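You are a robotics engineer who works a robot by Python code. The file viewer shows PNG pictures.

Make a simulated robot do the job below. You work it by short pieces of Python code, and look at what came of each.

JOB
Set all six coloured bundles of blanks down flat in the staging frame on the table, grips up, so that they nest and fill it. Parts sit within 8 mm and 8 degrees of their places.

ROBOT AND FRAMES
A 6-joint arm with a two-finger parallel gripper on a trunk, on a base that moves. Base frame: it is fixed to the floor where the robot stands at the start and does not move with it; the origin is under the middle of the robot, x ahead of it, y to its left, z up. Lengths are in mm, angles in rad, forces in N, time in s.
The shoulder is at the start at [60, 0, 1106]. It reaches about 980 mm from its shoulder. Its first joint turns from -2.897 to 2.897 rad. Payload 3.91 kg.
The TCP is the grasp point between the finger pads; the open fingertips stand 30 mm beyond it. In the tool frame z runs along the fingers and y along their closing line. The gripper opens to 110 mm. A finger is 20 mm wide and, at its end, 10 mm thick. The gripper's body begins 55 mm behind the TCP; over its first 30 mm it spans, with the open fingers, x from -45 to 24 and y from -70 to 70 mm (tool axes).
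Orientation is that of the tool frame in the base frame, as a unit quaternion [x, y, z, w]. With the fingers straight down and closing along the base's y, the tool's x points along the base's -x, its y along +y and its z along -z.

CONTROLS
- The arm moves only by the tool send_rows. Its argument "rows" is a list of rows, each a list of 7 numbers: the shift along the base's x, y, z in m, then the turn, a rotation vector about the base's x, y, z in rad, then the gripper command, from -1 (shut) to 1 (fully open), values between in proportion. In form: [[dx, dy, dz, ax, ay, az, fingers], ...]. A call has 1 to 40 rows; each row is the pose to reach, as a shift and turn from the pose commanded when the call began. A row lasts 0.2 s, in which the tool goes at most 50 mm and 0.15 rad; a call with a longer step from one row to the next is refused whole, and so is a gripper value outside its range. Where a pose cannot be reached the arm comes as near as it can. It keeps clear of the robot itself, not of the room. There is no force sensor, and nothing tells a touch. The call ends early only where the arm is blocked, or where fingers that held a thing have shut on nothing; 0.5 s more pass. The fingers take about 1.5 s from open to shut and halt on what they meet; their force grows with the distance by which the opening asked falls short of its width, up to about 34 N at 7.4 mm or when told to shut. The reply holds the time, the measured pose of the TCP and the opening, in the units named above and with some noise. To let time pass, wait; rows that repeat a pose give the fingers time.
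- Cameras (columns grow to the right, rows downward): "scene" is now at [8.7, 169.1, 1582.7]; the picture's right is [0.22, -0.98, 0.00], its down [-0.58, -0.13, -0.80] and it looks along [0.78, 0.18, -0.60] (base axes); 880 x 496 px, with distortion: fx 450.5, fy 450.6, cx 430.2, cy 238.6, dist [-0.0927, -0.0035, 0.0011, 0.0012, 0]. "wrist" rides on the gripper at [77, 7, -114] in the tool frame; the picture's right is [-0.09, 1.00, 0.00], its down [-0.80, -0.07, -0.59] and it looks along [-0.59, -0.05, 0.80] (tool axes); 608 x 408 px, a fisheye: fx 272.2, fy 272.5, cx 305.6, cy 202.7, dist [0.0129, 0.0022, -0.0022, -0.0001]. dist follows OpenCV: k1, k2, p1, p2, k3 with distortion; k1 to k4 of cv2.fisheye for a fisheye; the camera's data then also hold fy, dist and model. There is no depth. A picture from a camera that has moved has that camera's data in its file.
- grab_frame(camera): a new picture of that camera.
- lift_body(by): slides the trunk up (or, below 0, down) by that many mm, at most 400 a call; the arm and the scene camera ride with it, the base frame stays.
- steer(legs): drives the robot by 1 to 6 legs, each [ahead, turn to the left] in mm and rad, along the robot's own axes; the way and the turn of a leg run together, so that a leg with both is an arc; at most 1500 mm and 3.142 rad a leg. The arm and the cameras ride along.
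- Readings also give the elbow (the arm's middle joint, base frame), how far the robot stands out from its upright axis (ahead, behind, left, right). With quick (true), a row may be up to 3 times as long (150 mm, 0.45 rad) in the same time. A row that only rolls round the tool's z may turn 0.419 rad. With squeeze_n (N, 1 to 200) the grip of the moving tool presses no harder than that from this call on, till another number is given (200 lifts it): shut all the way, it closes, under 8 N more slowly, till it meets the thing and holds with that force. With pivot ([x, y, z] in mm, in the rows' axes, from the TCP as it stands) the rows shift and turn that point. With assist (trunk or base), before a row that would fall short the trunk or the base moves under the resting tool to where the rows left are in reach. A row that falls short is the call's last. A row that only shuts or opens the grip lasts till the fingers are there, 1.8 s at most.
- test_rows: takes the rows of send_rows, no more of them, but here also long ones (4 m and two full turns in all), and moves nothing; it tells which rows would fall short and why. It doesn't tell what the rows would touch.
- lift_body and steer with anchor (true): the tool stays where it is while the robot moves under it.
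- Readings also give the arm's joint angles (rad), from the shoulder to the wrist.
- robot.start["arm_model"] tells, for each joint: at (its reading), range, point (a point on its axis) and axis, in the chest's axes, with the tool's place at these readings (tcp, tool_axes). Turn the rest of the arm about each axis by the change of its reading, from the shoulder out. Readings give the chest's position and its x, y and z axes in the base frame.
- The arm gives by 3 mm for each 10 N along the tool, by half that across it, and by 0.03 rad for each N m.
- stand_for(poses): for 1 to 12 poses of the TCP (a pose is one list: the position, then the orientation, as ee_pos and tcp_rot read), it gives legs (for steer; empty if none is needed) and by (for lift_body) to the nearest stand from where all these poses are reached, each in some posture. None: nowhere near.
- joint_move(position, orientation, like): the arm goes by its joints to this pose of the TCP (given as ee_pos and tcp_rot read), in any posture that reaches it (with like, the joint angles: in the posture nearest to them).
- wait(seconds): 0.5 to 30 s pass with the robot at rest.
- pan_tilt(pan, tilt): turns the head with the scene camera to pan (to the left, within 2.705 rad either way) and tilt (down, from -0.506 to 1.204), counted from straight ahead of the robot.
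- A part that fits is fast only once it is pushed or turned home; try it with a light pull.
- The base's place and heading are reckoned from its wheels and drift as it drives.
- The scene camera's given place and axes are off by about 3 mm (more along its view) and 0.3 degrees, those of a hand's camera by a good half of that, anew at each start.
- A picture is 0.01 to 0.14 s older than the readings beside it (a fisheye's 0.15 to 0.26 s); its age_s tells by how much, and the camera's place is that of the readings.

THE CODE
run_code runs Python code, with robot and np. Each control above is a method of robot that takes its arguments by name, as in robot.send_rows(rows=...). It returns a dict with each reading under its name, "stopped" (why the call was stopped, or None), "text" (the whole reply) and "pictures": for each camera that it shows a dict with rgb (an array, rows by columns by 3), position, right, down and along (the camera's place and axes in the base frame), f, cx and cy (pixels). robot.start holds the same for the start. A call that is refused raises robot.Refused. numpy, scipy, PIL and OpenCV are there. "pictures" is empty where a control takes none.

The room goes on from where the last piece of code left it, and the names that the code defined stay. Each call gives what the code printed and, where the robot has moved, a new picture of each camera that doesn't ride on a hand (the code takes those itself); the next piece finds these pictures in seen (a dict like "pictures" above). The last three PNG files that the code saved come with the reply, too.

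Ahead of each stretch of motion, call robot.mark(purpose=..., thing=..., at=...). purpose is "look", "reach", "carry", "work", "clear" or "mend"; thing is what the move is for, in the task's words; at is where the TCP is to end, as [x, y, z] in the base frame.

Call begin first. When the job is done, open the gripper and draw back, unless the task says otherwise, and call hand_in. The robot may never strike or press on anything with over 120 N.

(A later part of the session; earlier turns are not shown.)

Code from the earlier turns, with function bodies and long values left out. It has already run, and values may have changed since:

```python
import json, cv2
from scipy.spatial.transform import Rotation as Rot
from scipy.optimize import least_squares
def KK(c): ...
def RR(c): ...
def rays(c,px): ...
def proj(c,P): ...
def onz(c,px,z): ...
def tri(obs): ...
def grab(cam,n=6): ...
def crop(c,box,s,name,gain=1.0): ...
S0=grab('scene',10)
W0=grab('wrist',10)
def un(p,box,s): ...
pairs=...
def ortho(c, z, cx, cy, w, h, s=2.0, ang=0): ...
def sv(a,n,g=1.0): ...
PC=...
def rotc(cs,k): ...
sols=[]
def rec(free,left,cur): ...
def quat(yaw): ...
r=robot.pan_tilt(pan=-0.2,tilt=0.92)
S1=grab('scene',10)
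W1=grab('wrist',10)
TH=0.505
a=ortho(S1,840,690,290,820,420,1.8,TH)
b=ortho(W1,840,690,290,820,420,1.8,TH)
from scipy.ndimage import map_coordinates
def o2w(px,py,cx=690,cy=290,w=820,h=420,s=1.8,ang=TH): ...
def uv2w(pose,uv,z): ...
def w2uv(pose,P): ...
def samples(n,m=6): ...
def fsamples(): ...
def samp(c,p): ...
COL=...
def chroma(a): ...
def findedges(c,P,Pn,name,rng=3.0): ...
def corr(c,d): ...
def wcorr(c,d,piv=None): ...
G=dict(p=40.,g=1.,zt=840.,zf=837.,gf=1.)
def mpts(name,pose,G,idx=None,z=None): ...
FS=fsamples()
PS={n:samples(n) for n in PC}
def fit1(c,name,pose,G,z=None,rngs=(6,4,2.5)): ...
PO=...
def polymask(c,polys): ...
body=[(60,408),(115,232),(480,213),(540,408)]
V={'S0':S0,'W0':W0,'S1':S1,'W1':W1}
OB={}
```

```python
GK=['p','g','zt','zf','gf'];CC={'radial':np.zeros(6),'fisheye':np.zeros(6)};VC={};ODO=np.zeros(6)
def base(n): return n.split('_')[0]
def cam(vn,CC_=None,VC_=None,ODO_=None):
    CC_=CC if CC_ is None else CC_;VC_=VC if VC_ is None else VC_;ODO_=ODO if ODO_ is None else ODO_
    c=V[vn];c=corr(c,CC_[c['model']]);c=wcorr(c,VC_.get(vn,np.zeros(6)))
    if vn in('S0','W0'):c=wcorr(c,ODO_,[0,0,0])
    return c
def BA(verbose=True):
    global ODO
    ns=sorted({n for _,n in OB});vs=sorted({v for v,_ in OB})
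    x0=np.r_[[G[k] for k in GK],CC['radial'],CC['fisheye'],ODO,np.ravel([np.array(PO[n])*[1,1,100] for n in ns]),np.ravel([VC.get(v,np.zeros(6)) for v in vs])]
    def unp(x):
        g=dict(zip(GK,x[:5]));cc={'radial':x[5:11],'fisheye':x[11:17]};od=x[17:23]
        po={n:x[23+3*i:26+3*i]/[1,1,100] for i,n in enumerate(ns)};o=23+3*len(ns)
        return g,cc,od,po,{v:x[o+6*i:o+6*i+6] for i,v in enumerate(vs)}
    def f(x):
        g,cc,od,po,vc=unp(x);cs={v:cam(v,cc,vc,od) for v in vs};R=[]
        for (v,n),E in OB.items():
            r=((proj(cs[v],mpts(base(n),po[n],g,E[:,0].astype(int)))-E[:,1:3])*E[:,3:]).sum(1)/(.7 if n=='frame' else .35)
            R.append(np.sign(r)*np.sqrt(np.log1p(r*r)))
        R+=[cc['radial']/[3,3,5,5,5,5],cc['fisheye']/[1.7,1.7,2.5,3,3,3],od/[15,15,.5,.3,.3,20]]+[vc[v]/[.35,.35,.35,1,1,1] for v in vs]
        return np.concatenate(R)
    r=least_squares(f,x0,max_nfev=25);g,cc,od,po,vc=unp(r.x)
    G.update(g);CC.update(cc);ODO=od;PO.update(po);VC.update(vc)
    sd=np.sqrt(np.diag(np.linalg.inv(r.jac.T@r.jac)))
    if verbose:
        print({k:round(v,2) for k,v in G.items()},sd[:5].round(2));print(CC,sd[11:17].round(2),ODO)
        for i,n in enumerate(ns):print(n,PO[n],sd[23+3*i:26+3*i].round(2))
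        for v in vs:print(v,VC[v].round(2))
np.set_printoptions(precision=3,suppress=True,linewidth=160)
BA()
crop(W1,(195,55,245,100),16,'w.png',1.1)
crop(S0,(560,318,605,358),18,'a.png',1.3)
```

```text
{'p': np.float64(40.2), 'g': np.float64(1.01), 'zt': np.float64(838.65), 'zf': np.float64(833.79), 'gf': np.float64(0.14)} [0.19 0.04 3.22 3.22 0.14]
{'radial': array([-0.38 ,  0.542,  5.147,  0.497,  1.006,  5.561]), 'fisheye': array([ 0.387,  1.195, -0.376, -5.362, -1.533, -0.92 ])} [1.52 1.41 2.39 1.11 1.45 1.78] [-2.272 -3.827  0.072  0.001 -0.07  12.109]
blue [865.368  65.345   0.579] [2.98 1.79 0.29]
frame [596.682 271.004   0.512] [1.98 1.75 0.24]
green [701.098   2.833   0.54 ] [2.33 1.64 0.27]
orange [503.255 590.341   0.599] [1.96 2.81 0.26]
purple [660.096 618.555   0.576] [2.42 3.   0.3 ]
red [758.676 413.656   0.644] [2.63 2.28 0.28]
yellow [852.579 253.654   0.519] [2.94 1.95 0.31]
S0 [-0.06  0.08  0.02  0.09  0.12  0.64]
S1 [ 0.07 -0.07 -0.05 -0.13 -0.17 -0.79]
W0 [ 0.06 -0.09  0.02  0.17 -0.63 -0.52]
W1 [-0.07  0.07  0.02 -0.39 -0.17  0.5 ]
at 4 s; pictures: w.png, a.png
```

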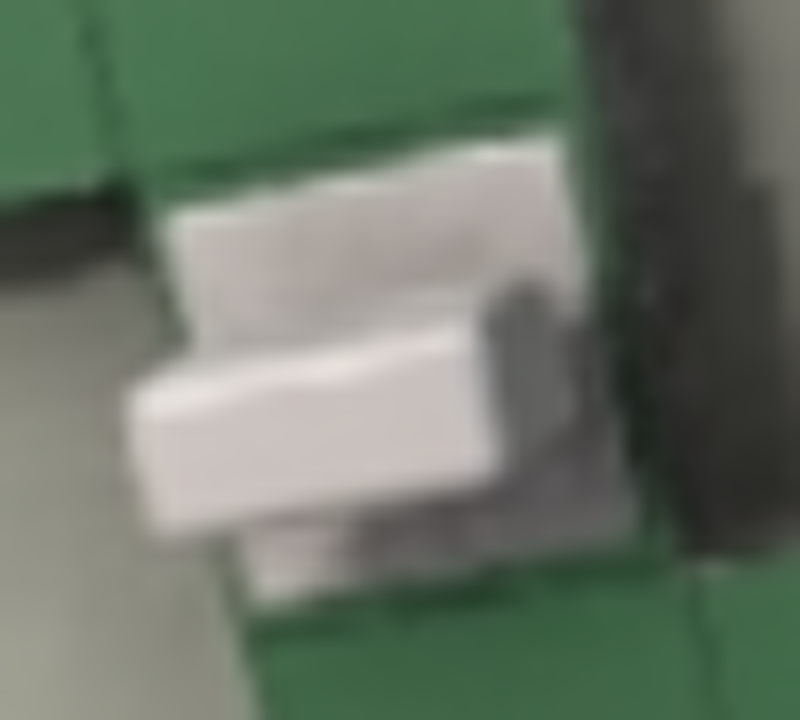

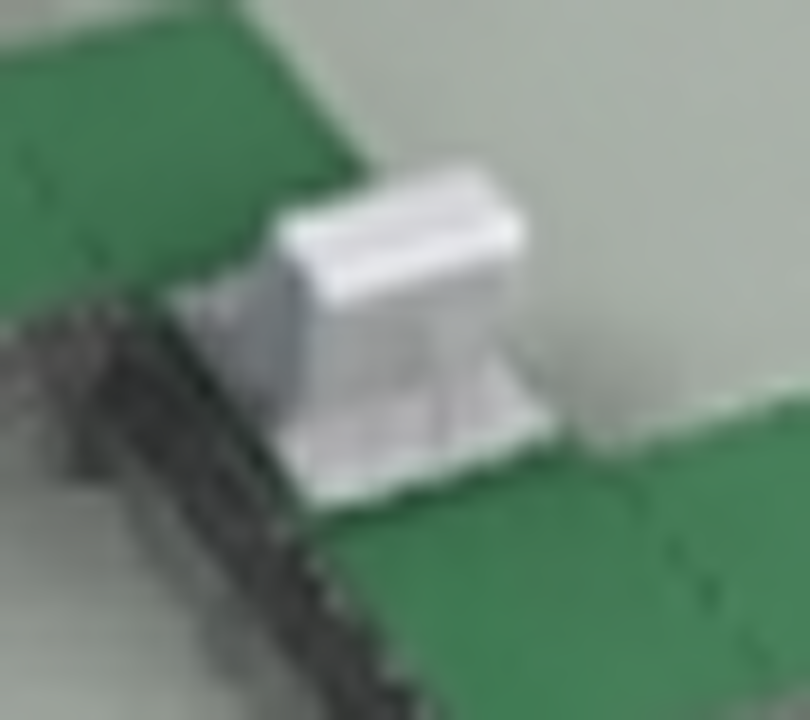

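```python
for a,b in [((125,390),(528,235)),((478,318),(325,300)),((500,478),(275,222)),((155,535),(470,158)),((562,130),(315,508)),((165,212),(555,420))]:
    X,e=tri([(cam('W1'),un(a,(195,55),16)),(cam('S0'),un(b,(560,318),18))]);print(w2uv(PO['green'],X),X[2]-G['zt'],np.round(e,1))
for k,(a,b) in pairs.items():
    X,e=tri([(cam('S0'),un(a,(340,240),5)),(cam('W0'),un(b,(358,60),5))]);print(k,X.round(1),np.round(e,1))
SOL=sols[0]
def target(n):
    (u,v),k=SOL[n];k=(k+1)%4-1
    return np.r_[uv2w(PO['frame'],[(u-3.5)*G['p'],(v-1.5)*G['p']],0)[0,:2],PO['frame'][2]+k*np.pi/2]
LAST=r
def row(p,yaw,g,ref=None):
    p0,R0=ref if ref else (np.array(LAST['ee_pos']),Rot.from_quat(LAST['tcp_rot']))
    return list((np.array(p)-p0)/1000)+list((Rot.from_quat(quat(yaw))*R0.inv()).as_rotvec())+[g]
for n in PC:
    t=target(n);print(n,t)
    for off in ([np.pi/2,-np.pi/2] if PC[n][1]=='u' else [0]):
        q=PO[n]
        rows=[row([*q[:2],z],q[2]+off,0) for z in(950,875,950)]+[row([*t[:2],z],t[2]+off,0) for z in(950,875)]
        print(off,robot.test_rows(rows=rows)['text'])
```

```text
[[13.442 -6.652]] 26.02429170294056 [0.2 0.2]
[[-14.476  -6.564]] 24.872806678686743 [0.2 0.2]
[[-13.528   5.929]] 24.798637442611835 [0.3 0.3]
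[[12.926  4.917]] 27.46846233208271 [0.5 0.5]
[[-16.874 -17.27 ]] 0.9635978396180462 [0. 0.]
[[ 15.357 -17.625]] 4.667994660588533 [0.2 0.2]
green [680.7 -78.3 839.3] [0.1 0.1]
greenbot [677.4 -79.  825.4] [0.4 0.4]
redfarR [848.1 457.3 839.4] [0.2 0.2]
rednearL [675.6 424.1 840.2] [0.1 0.1]
rednearR [697.  395.4 838.8] [0.9 0.9]
block [534.9 376.8 835.2] [0.4 0.4]
frameNRin [605.7  92.9 834.2] [0.4 0.4]
frameNRbot [599.5  74.2 820.4] [0.2 0.2]
frameNLbot [429.5 376.5 821.8] [0.4 0.4]
purple [709.4 526.8 841.9] [10.6 10.6]
yel [806.5 295.5 838.9] [0.1 0.1]
yel2 [792.8 242.1 837.7] [0.2 0.2]
orange [678.808 248.015  -1.058]
0 every row is in reach
purple [648.155 138.513   2.083]
0 every row is in reach
red [619.671 353.13    2.083]
0 every row is in reach
yellow [569.306 278.668   0.512]
1.5707963267948966 every row is in reach
-1.5707963267948966 every row is in reach
blue [608.731 208.59    2.083]
0 every row is in reach
green [529.882 348.745   0.512]
1.5707963267948966 every row is in reach
-1.5707963267948966 every row is in reach
at 4 s; pictures: scene
```

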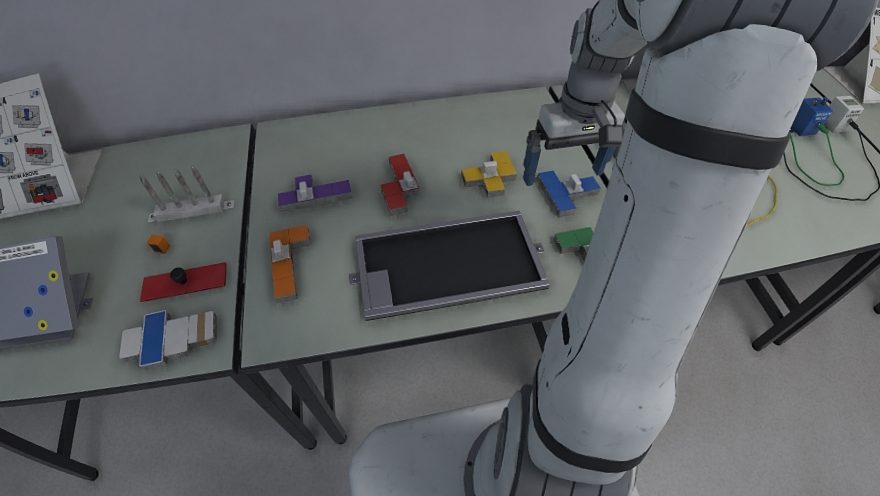

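```python
def yawof(q):
    e=(Rot.from_quat(q)*Rot.from_quat([0,1,0,0]).inv()).as_euler('ZYX');return e
CMD=dict(p=np.array(LAST['ee_pos']),yaw=0.5245,g=1.0)
def gcmd(mm): return mm/55.-1
def send(P,Y,Gs,**kw):
    global LAST
    ref=(CMD['p'],Rot.from_quat(quat(CMD['yaw'])))
    rows=[row(p,y,float(g),ref) for p,y,g in zip(P,Y,Gs)]
    LAST=robot.send_rows(rows=rows,**kw)
    CMD.update(p=np.array(P[-1],float),yaw=float(Y[-1]),g=float(Gs[-1]))
    print(len(rows),'rows; stopped',LAST['stopped'],'t',LAST['time_s'],'cmd',CMD['p'].round(1),round(CMD['yaw'],4),'meas',LAST['ee_pos'],yawof(LAST['tcp_rot']).round(4),'gap',LAST['finger_gap'],'chest',LAST['chest position'])
    if LAST['stopped']: print(LAST['text']);raise RuntimeError('stopped')
    return LAST
def plan(pts,yaw,g=None,rad=35,ywin=(0,1),gwin=(0,.8),vmax=44,acc=16):
    pts=[CMD['p']]+[np.array(p,float) for p in pts];D=[pts[0]]
    for i in range(1,len(pts)-1):
        a,b,c=pts[i-1:i+2];la=np.linalg.norm(b-a);lc=np.linalg.norm(c-b)
        ra=min(rad,la*(1 if i==1 else .5));rc=min(rad,lc*(1 if i==len(pts)-2 else .5))
        s=b+(a-b)/la*ra;e=b+(c-b)/lc*rc
        D+=list(np.linspace(D[-1],s,40)[1:]);D+=[(1-t)**2*s+2*t*(1-t)*b+t*t*e for t in np.linspace(0,1,30)[1:]]
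    D+=list(np.linspace(D[-1],pts[-1],60)[1:]);D=np.array(D)
    ds=np.linalg.norm(np.diff(D,axis=0),axis=1)+1e-9;S=np.r_[0,np.cumsum(ds)];u=S/S[-1]
    w=np.clip((u-ywin[0])/(ywin[1]-ywin[0]),0,1)
    if ywin!=(0,1): w=.6*w+.4*(3*w*w-2*w**3)
    Y=CMD['yaw']+(yaw-CMD['yaw'])*w
    L=np.r_[0,np.cumsum(np.maximum(ds,abs(np.diff(Y))*vmax/.143))]
    v=np.minimum(vmax,np.sqrt(2*acc*np.minimum(L,L[-1]-L)));T=np.r_[0,np.cumsum(np.diff(L)/((v[1:]+v[:-1])/2+1e-9))]
    n=max(1,int(np.ceil(T[-1])));t=np.linspace(0,T[-1],n+1)[1:]
    P=np.c_[[np.interp(t,T,D[:,k]) for k in range(3)]].T
    g=CMD['g'] if g is None else g
    Gs=CMD['g']+(g-CMD['g'])*np.clip((np.interp(t,T,u)-gwin[0])/(gwin[1]-gwin[0]),0,1)
    return P,np.interp(t,T,Y),Gs
def go(pts,yaw,g=None,**kw): return send(*plan(pts,yaw,g,**kw))
OPEN=gcmd(40)
q=PO['green']
robot.mark(purpose='reach',thing='green bundle of blanks',at=[q[0],q[1],876])
go([[q[0],q[1],970],[q[0],q[1],922]],q[2]+np.pi/2,OPEN,rad=45,ywin=(0,.92))
W2=grab('wrist',10);crop(W2,(0,0,608,408),2.4,'w.png',1.2);print(W2['position'],W2['age_s'])
```

```text
15 rows; stopped None t 6.9 cmd [701.1   2.8 922. ] 2.111 meas [699.2, 3.1, 921.9] [ 2.109 -0.002  0.005] gap 40.3 chest [181.5, 31.4, 1106.8]
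[ 734.3  -67.1 1037.2] 0.24
at 7 s; pictures: scene, w.png
```

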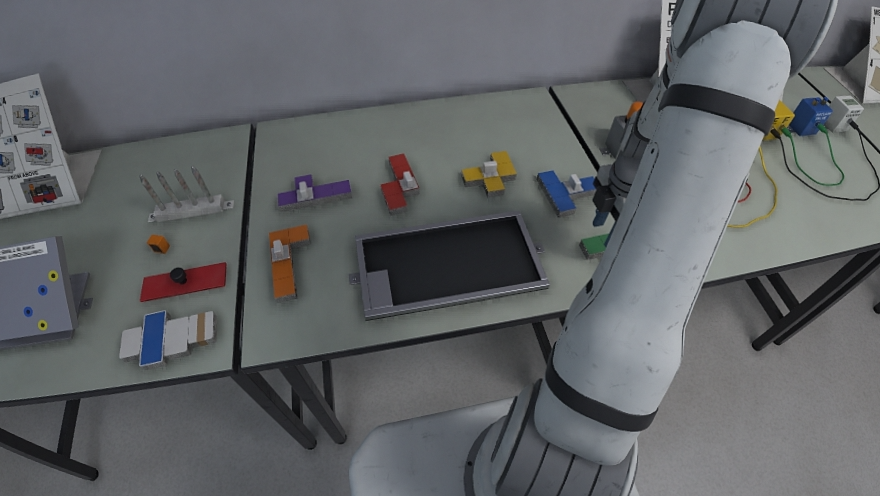

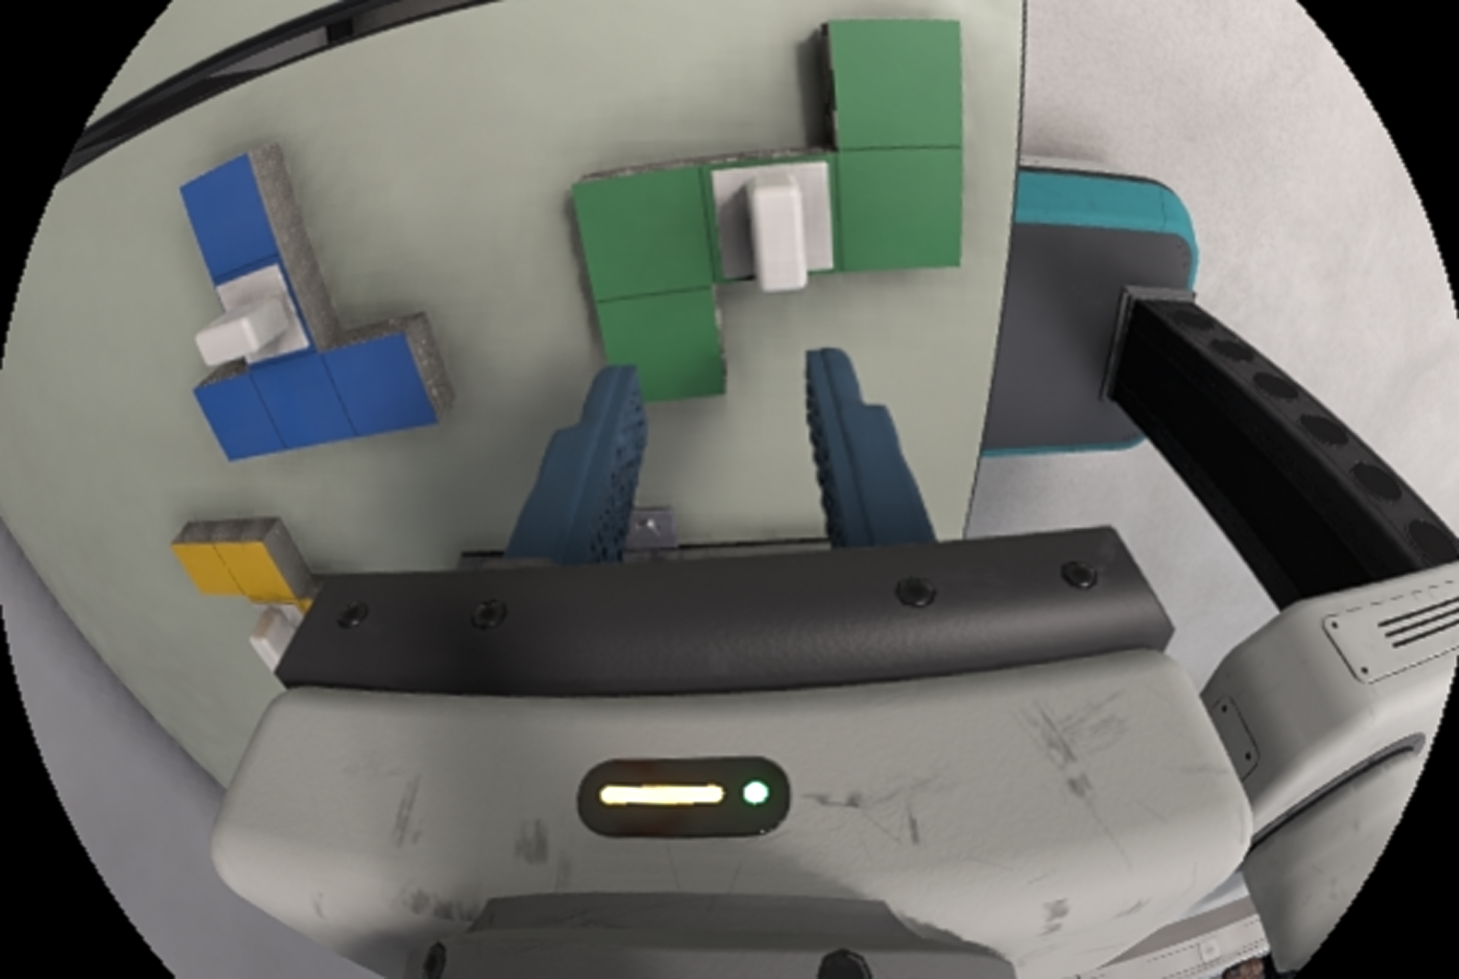

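```python
S2=grab('scene',10);W2=grab('wrist',10)
F40=[[(205,240),(228,175),(248,148),(270,148),(274,180),(264,240)],[(332,141),(356,141),(374,167),(395,230),(342,232),(332,180)]]
polymask(W2,[body]+F40);V['W2']=W2;V['S2']=S2
a=ortho(cam('S1'),G['zt'],690,230,900,460,1.5,TH);b=ortho(cam('S2'),G['zt'],690,230,900,460,1.5,TH)
sv(np.vstack([a,b]),'a.png',1.35)
a=ortho(cam('W1'),G['zt'],740,10,300,400,2.5,TH);b=ortho(cam('W2'),G['zt'],740,10,300,400,2.5,TH)
sv(np.hstack([a,b]),'w.png',1.35)
```

```text
at 7 s; pictures: a.png, w.png
```

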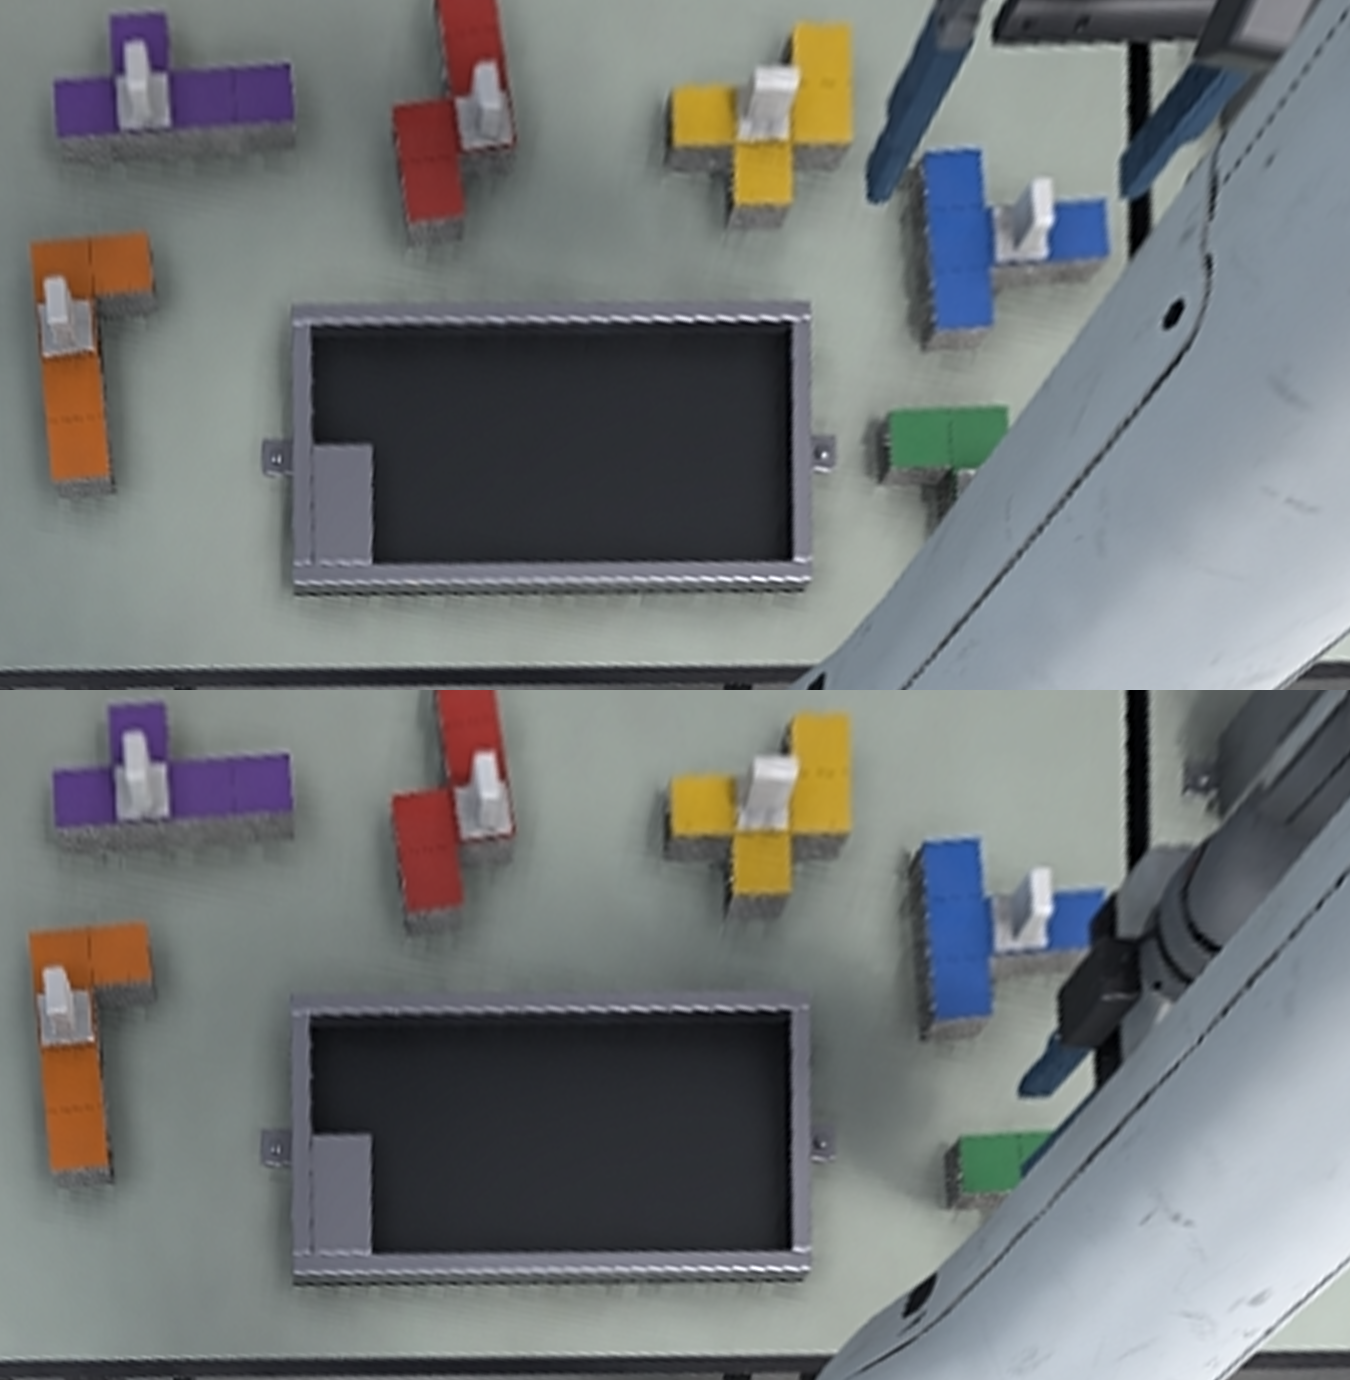

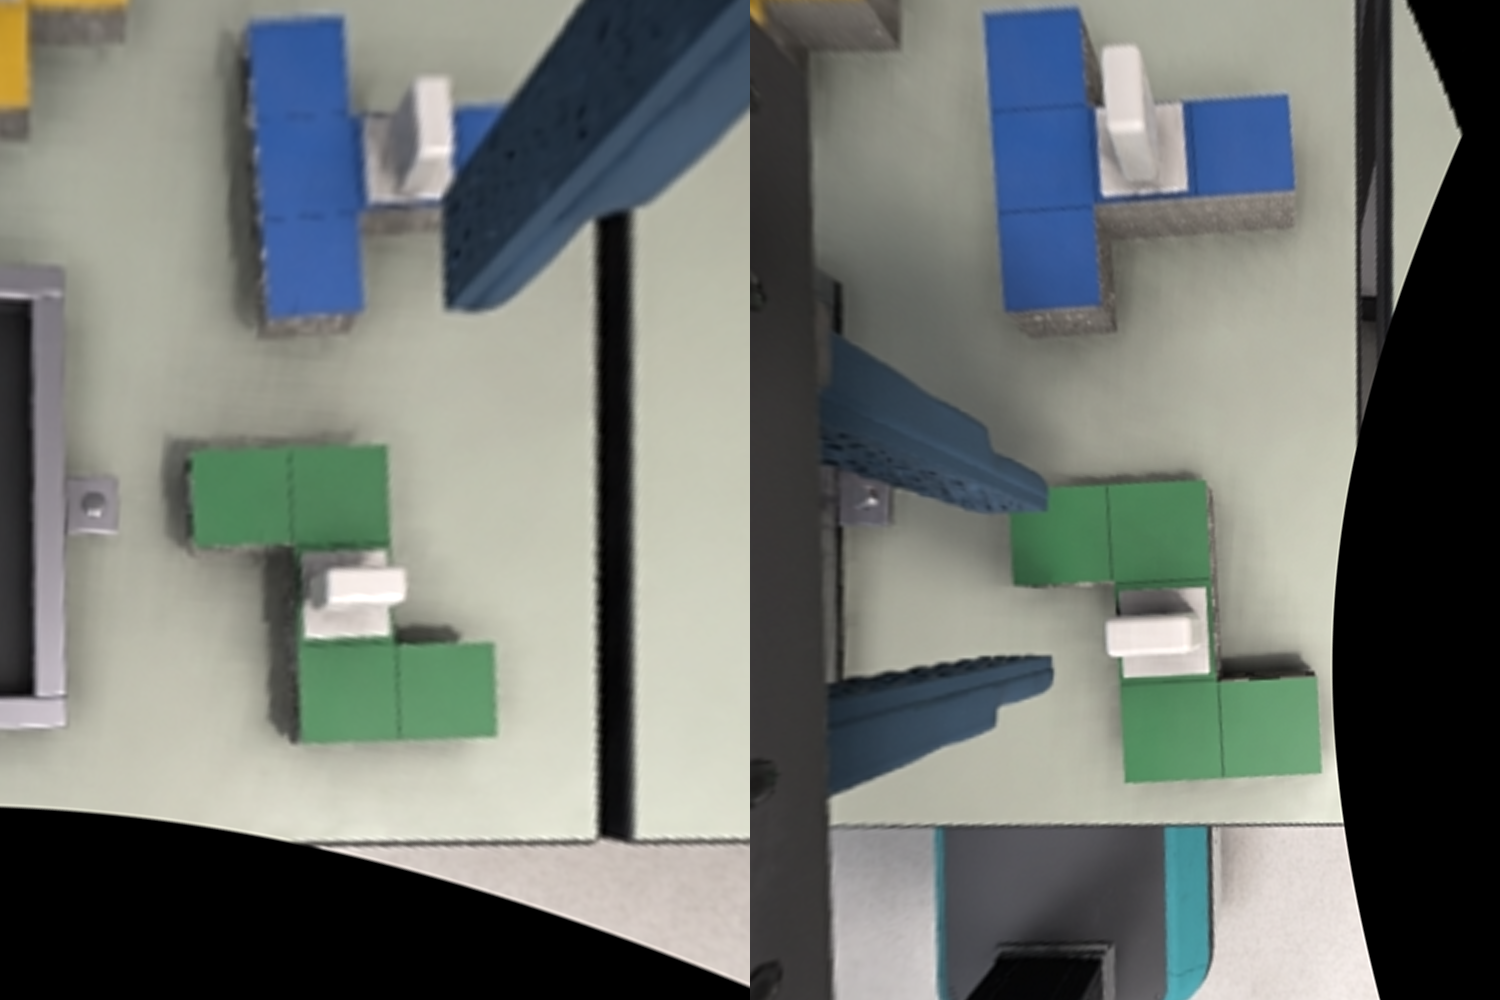

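```python
import time
for i in range(3):
    w=robot.grab_frame(camera='wrist');c=w['pictures']['wrist'];print(w['text'],w['taken'],c['age_s'],c['position'],np.abs(c['rgb']-W2['rgb']).mean());time.sleep(.5)
W2b=grab('wrist',8);S2b=grab('scene',8)
a=ortho(corr(S2b,CC['radial']),G['zt'],740,10,300,400,2.5,TH);b=ortho(corr(W2b,CC['fisheye']),G['zt'],740,10,300,400,2.5,TH)
sv(np.hstack([a,b]),'w.png',1.35)
```

```text
taken  0.24 [ 734.3  -67.1 1037.2] 8.556784
taken  0.24 [ 734.3  -67.1 1037.2] 3.402862
taken  0.24 [ 734.3  -67.1 1037.2] 1.6653624
at 7 s; pictures: w.png
```

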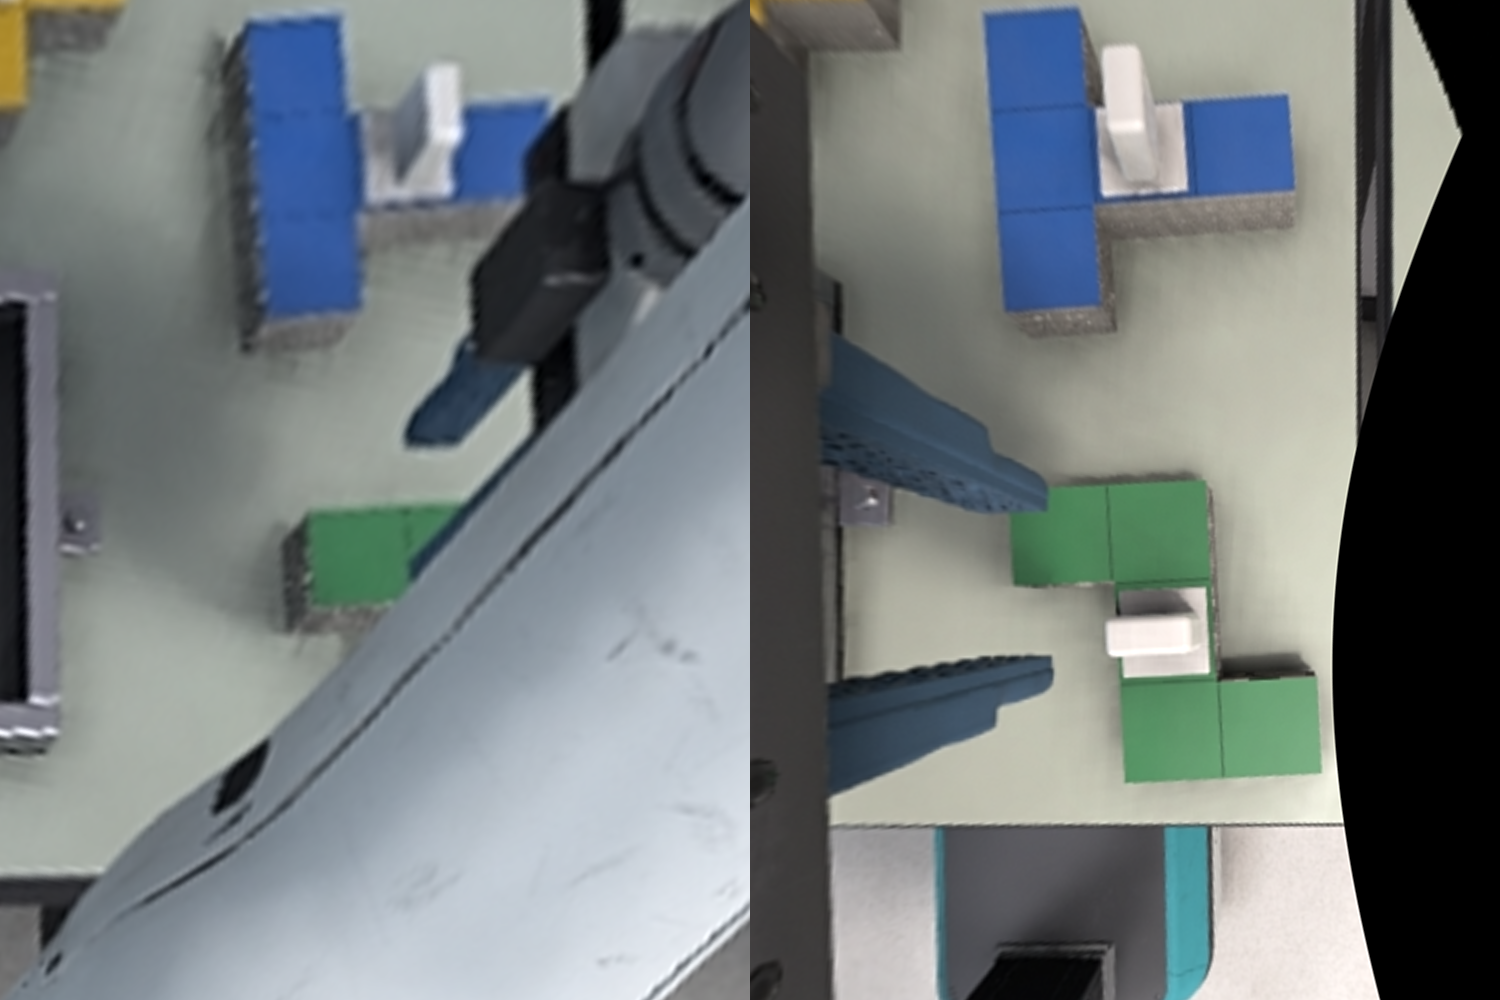

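```python
LAST=robot.wait(seconds=0.7);print(LAST['text'])
W2=grab('wrist',8);S2=grab('scene',8);polymask(W2,[body]+F40);V['W2']=W2;V['S2']=S2
print(W2['position'])
a=ortho(cam('S2'),G['zt'],740,-10,300,400,2.5,TH);b=ortho(cam('W2'),G['zt'],740,-10,300,400,2.5,TH)
sv(np.hstack([a,b]),'w.png',1.35)
```

```text
time_s: 7.9
ee_pos: [698.9, 3.5, 921.8]
tcp_rot: [0.87, -0.494, -0.001, 0.001]
finger_gap: 40.3
joint angles: [0.648, 0.567, 0.0, 2.028, -0.002, 0.552, -2.231]
elbow: [477.5, 31.7, 1425.1]
trunk travel left (down, up): [-531.0, 79.0]
robot x, y, heading: [180.2, 33.2, 0.522]
stands out: [496.0, 260.0, 263.0, 387.0]
chest position: [181.4, 31.4, 1106.8]
chest axes: [[0.8653, 0.5013, -0.0001], [-0.5013, 0.8653, 0.0], [0.0001, 0.0, 1.0]]
head pan, tilt: [-0.201, 0.922]
[ 734.3  -67.  1037. ]
at 8 s; pictures: scene, w.png
```

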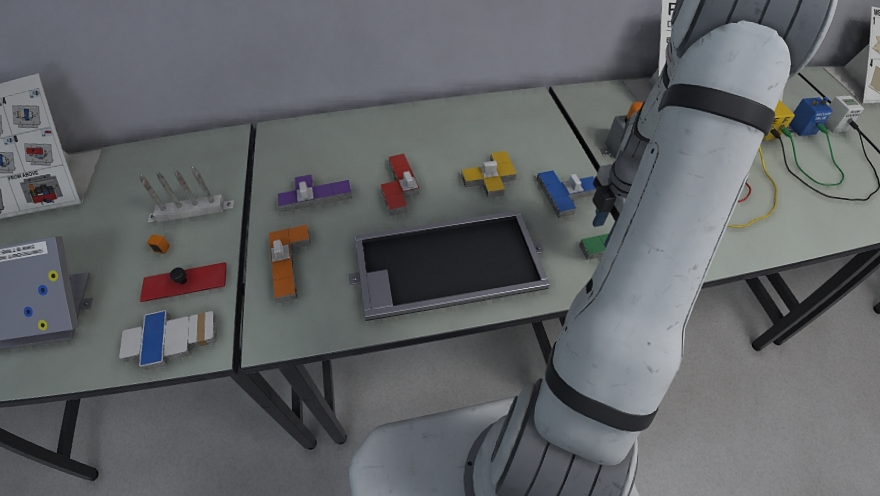

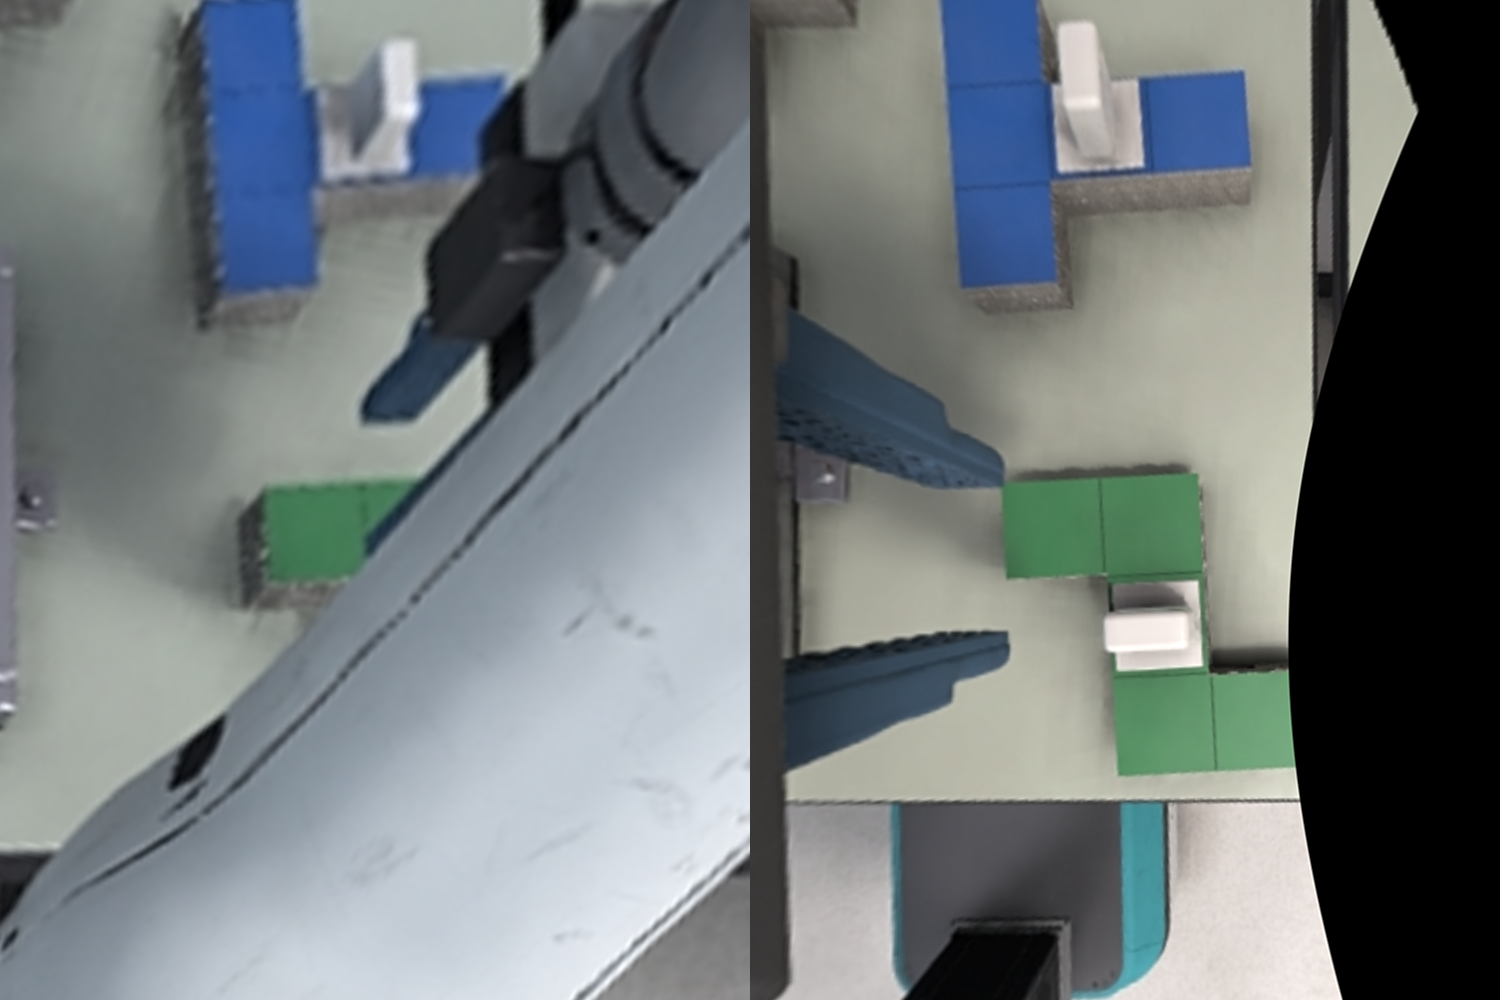

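```python
PO['green_2']=np.array(o2w(1158-750,624,740,-10,300,400,2.5)+[.54])
def addview(vn,names,minn=14):
    c=cam(vn)
    for n in names:
        q,E,e=fit1(c,base(n),PO[n],G,rngs=(9,6,4,2.5));print(vn,n,q,'d',q-PO[n],len(E),round(e,2))
        if len(E)>=minn and e<.7:OB[vn,n]=E
addview('W2',['green_2','blue','yellow'])
polymask(S2,[[(590,170),(700,0),(880,0),(880,496),(520,496),(545,330),(603,250),(603,228),(590,228)]])
addview('S2',['green_2','blue','yellow','red','purple','orange','frame'])
BA()
```

```text
W2 green_2 [702.837 -45.222   0.553] d [-0.141  0.327  0.013] 49 0.34
W2 blue [864.809  71.261   0.576] d [-0.559  5.915 -0.003] 60 0.18
W2 yellow [853.367 261.004   0.517] d [ 0.789  7.35  -0.002] 26 0.06
S2 green_2 [704.657 -50.069   0.563] d [ 1.679 -4.52   0.023] 18 0.03
S2 blue [865.338  66.235   0.581] d [-0.03   0.89   0.002] 49 0.03
S2 yellow [852.424 254.45    0.519] d [-0.155  0.797 -0.   ] 66 0.04
S2 red [758.317 414.293   0.645] d [-0.359  0.637  0.   ] 60 0.05
S2 purple [659.659 619.225   0.576] d [-0.437  0.67   0.   ] 66 0.06
S2 orange [502.857 590.927   0.6  ] d [-0.398  0.585  0.001] 60 0.03
S2 frame [596.564 271.608   0.513] d [-0.118  0.604  0.001] 109 0.09
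{'p': np.float64(39.95), 'g': np.float64(1.01), 'zt': np.float64(842.32), 'zf': np.float64(837.43), 'gf': np.float64(0.16)} [0.1  0.03 2.01 2.04 0.12]
{'radial': array([-0.662,  0.54 ,  6.831,  0.711,  0.694,  5.487]), 'fisheye': array([ 2.802,  0.991, -2.008, -4.974, -0.749, -1.746])} [0.43 1.11 1.48 0.93 1.21 1.54] [-1.65  -3.459  0.042 -0.001 -0.085 12.246]
blue [861.417  67.299   0.578] [0.59 0.51 0.22]
frame [594.49  271.529   0.513] [0.61 0.68 0.21]
green [698.334   5.151   0.541] [0.43 0.43 0.25]
green_2 [701.599 -47.993   0.559] [0.45 0.47 0.24]
orange [501.508 588.7     0.6  ] [1.11 1.38 0.22]
purple [657.32  616.828   0.576] [1.13 1.4  0.25]
red [755.328 413.268   0.645] [0.84 0.94 0.23]
yellow [848.72  254.404   0.52 ] [0.7  0.67 0.25]
S0 [-0.1   0.05 -0.04 -0.09  0.45  0.66]
S1 [ 0.09  0.01 -0.01  0.04 -0.28 -0.41]
S2 [ 0.04 -0.03 -0.    0.04 -0.21 -0.42]
W0 [ 0.1  -0.05  0.06  0.36 -0.87 -0.75]
W1 [-0.1   0.08  0.16 -0.2  -0.46 -0.07]
W2 [-0.03 -0.06 -0.16 -0.45 -0.48  0.93]
at 8 s; pictures: none, as the robot has not moved
```

```python
R0=Rot.from_quat([0,1,0,0]).as_matrix()
CT=dict(W0);CT['position']=R0.T@(W0['position']-np.array([461.7,-176.3,1069.85]));CT['right'],CT['down'],CT['along']=RR(W0)@R0
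print(CT['position'])
def toolpose(c):
    R=RR(c).T@RR(CT);return np.array(c['position'])-R@CT['position'],R
for c in (W1,W2):
    p,R=toolpose(c);print(p,yawof(Rot.from_matrix(R).as_quat()))
ims=[]
for c,h in((W2,20.15),(W1,55.15)):
    box=(170,120,450,240);s=5
    a=cv2.resize(np.float32(c['rgb'][box[1]:box[3],box[0]:box[2]]),None,fx=s,fy=s,interpolation=cv2.INTER_CUBIC)*1.5
    for ct,col in((CT,(255,0,0)),(corr(CT,CC['fisheye']),(255,255,0))):
        for p in proj(ct,[[x,y,z] for x in(-10,0,10) for y in(-h,h) for z in(30,0)]):
            cv2.circle(a,(int((p[0]-box[0]+.5)*s),int((p[1]-box[1]+.5)*s)),3,col,-1)
    ims.append(a)
sv(np.vstack(ims),'w.png')
```

```text
[  76.1     7.   -115.25]
[ 669.358  108.962 1069.23 ] [ 0.524 -0.001  0.001]
[700.763   1.93  921.906] [ 2.107 -0.003  0.005]
at 8 s; pictures: w.png
```

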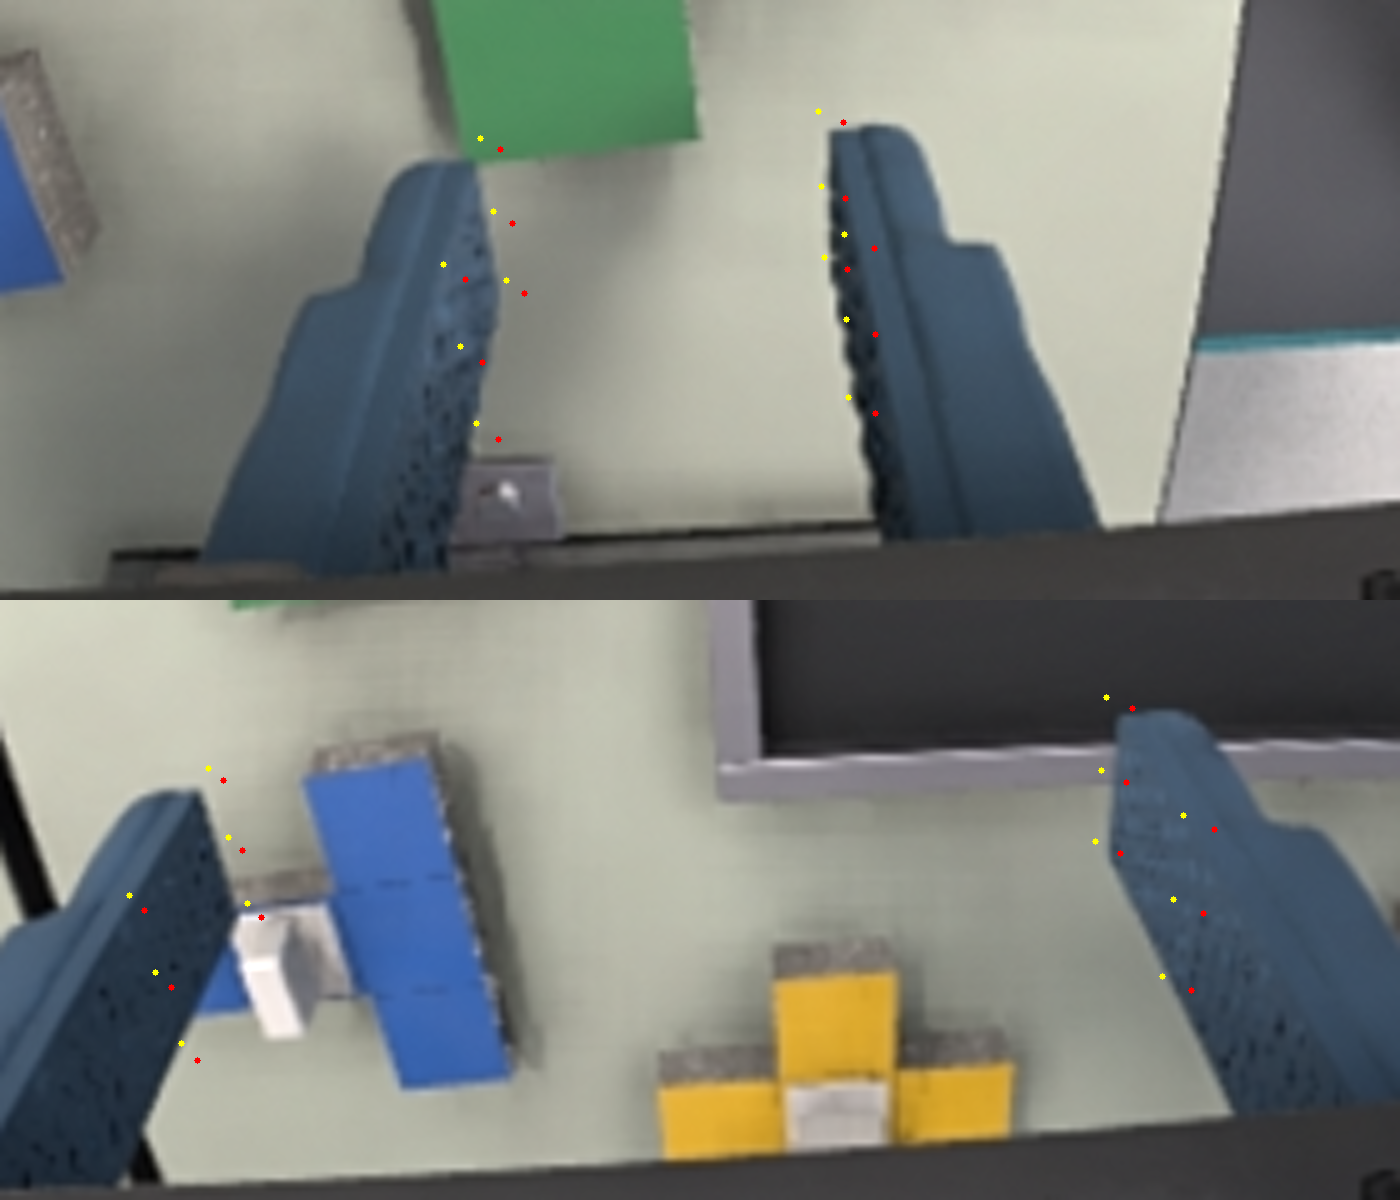

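```python
def toolnow(c):
    p,R=toolpose(c);return p,yawof(Rot.from_matrix(R).as_quat())
def wl(name=None,n=6,fing=F40,show=True):
    c=grab('wrist',n);polymask(c,[body]+fing)
    if name: V[name]=c
    if show: crop(c,(0,0,608,280),2.5,'w.png',1.2)
    print('tool by cam',*toolnow(c));return c
q=PO['green_2'];ZG=879.
robot.mark(purpose='reach',thing='green bundle of blanks',at=[q[0],q[1],ZG])
off=CMD['p']-toolnow(W2)[0];print(off)
go([[q[0]+off[0],q[1]+off[1],916],[q[0]+off[0],q[1]+off[1],ZG]],q[2]+np.pi/2,rad=22,acc=11,ywin=(0,.6))
W3=wl('W3')
q,E,e=fit1(cam('W3'),'green',PO['green_2'],G,rngs=(9,6,4,2.5));print(q,len(E),e)
```

```text
[0.334 0.903 0.094]
6 rows; stopped None t 9.6 cmd [701.9 -47.1 879. ] 2.1299 meas [701.6, -46.7, 879.2] [ 2.133 -0.003 -0.001] gap 40.3 chest [181.4, 31.4, 1106.8]
tool by cam [701.773 -47.258 878.428] [ 2.133 -0.004  0.   ]
[701.705 -47.279   0.567] 36 0.16684366846011595
at 10 s; pictures: scene, w.png
```

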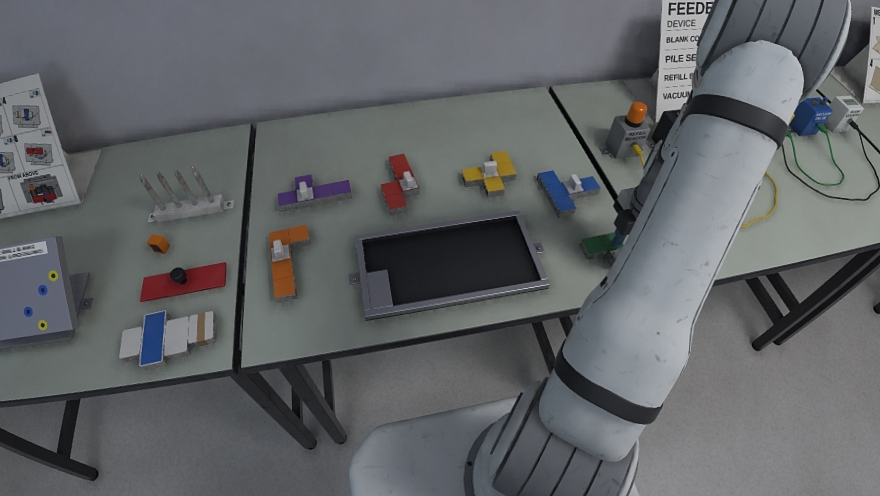

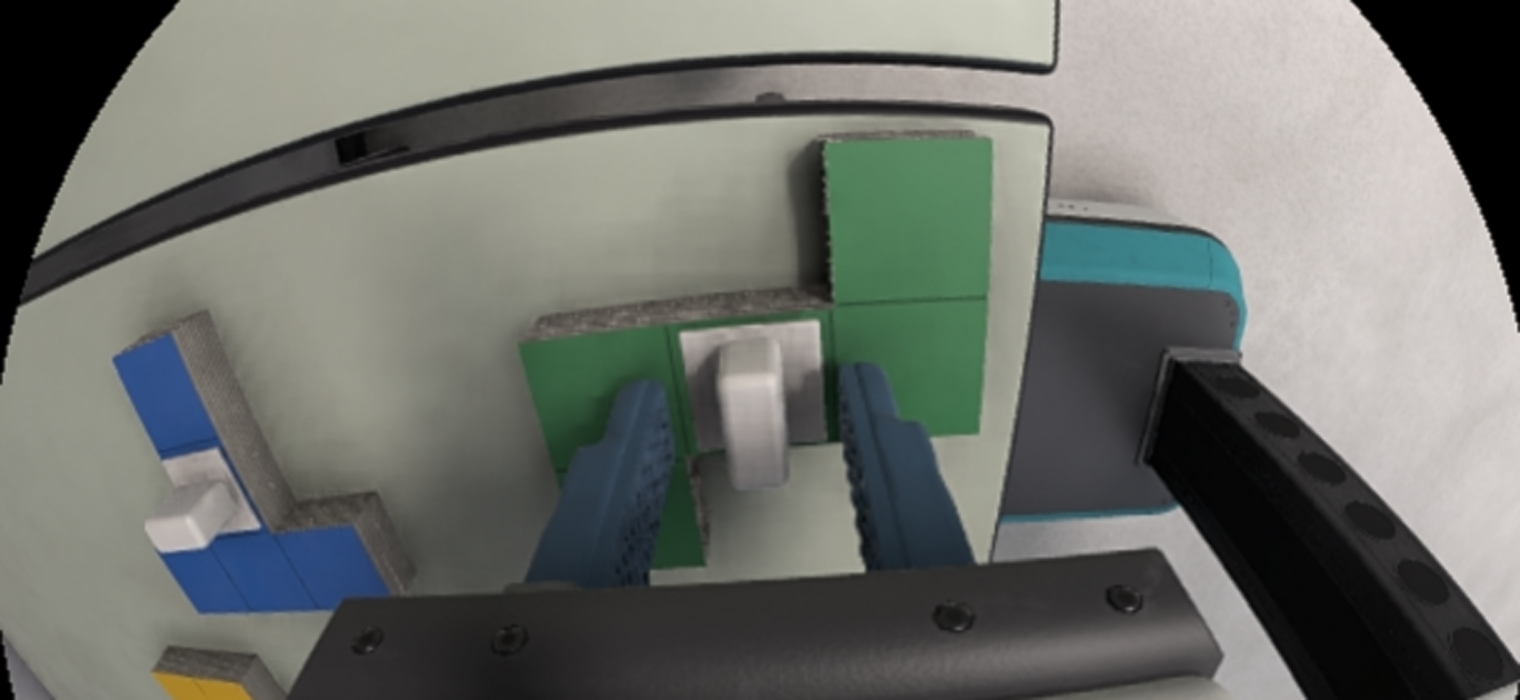

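```python
addview('W3',['green_2','blue','yellow'])
send([CMD['p']],[CMD['yaw']],[-1])
F12=[[(245,240),(258,175),(274,146),(326,142),(346,168),(362,232)]]
W4=wl('W4',fing=F12)
def fit6(c,name,pose,z,tilt_sd=.02,z_sd=5):
    # full pose of a bundle in the frame of camera c
    x=np.r_[pose,z,0,0];x0=x.copy()
    def pts(x,uv):
        P=uv2w([0,0,x[2]],uv,0);return Rot.from_rotvec([x[4],x[5],0]).apply(P)+[x[0],x[1],x[3]]
    A,N=samples(name,12);uv=A*G['p']-N*G['g']
    for rng in(9,5,3,2.5):
        E=findedges(c,pts(x,uv),pts(x,uv+N),name,rng);idx=E[:,0].astype(int)
        def f(x):
            r=((proj(c,pts(x,uv[idx]))-E[:,1:3])*E[:,3:]).sum(1)/(rng/6)
            return np.r_[np.sign(r)*np.sqrt(np.log1p(r*r)),x[4:]/tilt_sd,(x[3]-z)/z_sd]
        r=least_squares(f,x,x_scale=[1,1,.01,1,.01,.01]);x=r.x
    return x,len(E),np.median(abs(((proj(c,pts(x,uv[idx]))-E[:,1:3])*E[:,3:]).sum(1)))
for v in('W2','W3','W4'):print(v,fit6(cam(v),'green',PO['green_2'],G['zt']),fit6(cam(v),'blue',PO['blue'],G['zt']))
```

```text
W3 green_2 [701.705 -47.279   0.567] d [0.106 0.714 0.008] 36 0.17
W3 blue [859.059  68.836   0.587] d [-2.358  1.537  0.009] 48 0.24
W3 yellow [844.955 255.793   0.527] d [-3.765  1.39   0.007] 26 0.08
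1 rows; stopped None t 10.5 cmd [701.9 -47.1 879. ] 2.1299 meas [701.8, -46.6, 878.9] [ 2.136 -0.003 -0.001] gap 13.4 chest [181.4, 31.4, 1106.8]
tool by cam [701.904 -47.174 878.239] [ 2.134 -0.004  0.001]
W2 (array([701.659, -47.986,   0.56 , 842.533,  -0.004,  -0.001]), 100, np.float64(0.05670023902241565)) (array([861.568,  67.485,   0.578, 842.033,   0.002,   0.   ]), 120, np.float64(0.03357010703929987))
W3 (array([701.296, -47.237,   0.571, 841.123,  -0.003,  -0.003]), 72, np.float64(0.05403733232871881)) (array([859.947,  70.073,   0.59 , 841.212,   0.003,   0.001]), 95, np.float64(0.031260690565079706))
W4 (array([701.628, -46.943,   0.562, 841.897,  -0.001,  -0.003]), 82, np.float64(0.04604909978553218)) (array([861.023,  68.732,   0.581, 841.979,   0.003,   0.001]), 98, np.float64(0.041529577816706624))
at 11 s; pictures: scene, w.png
```

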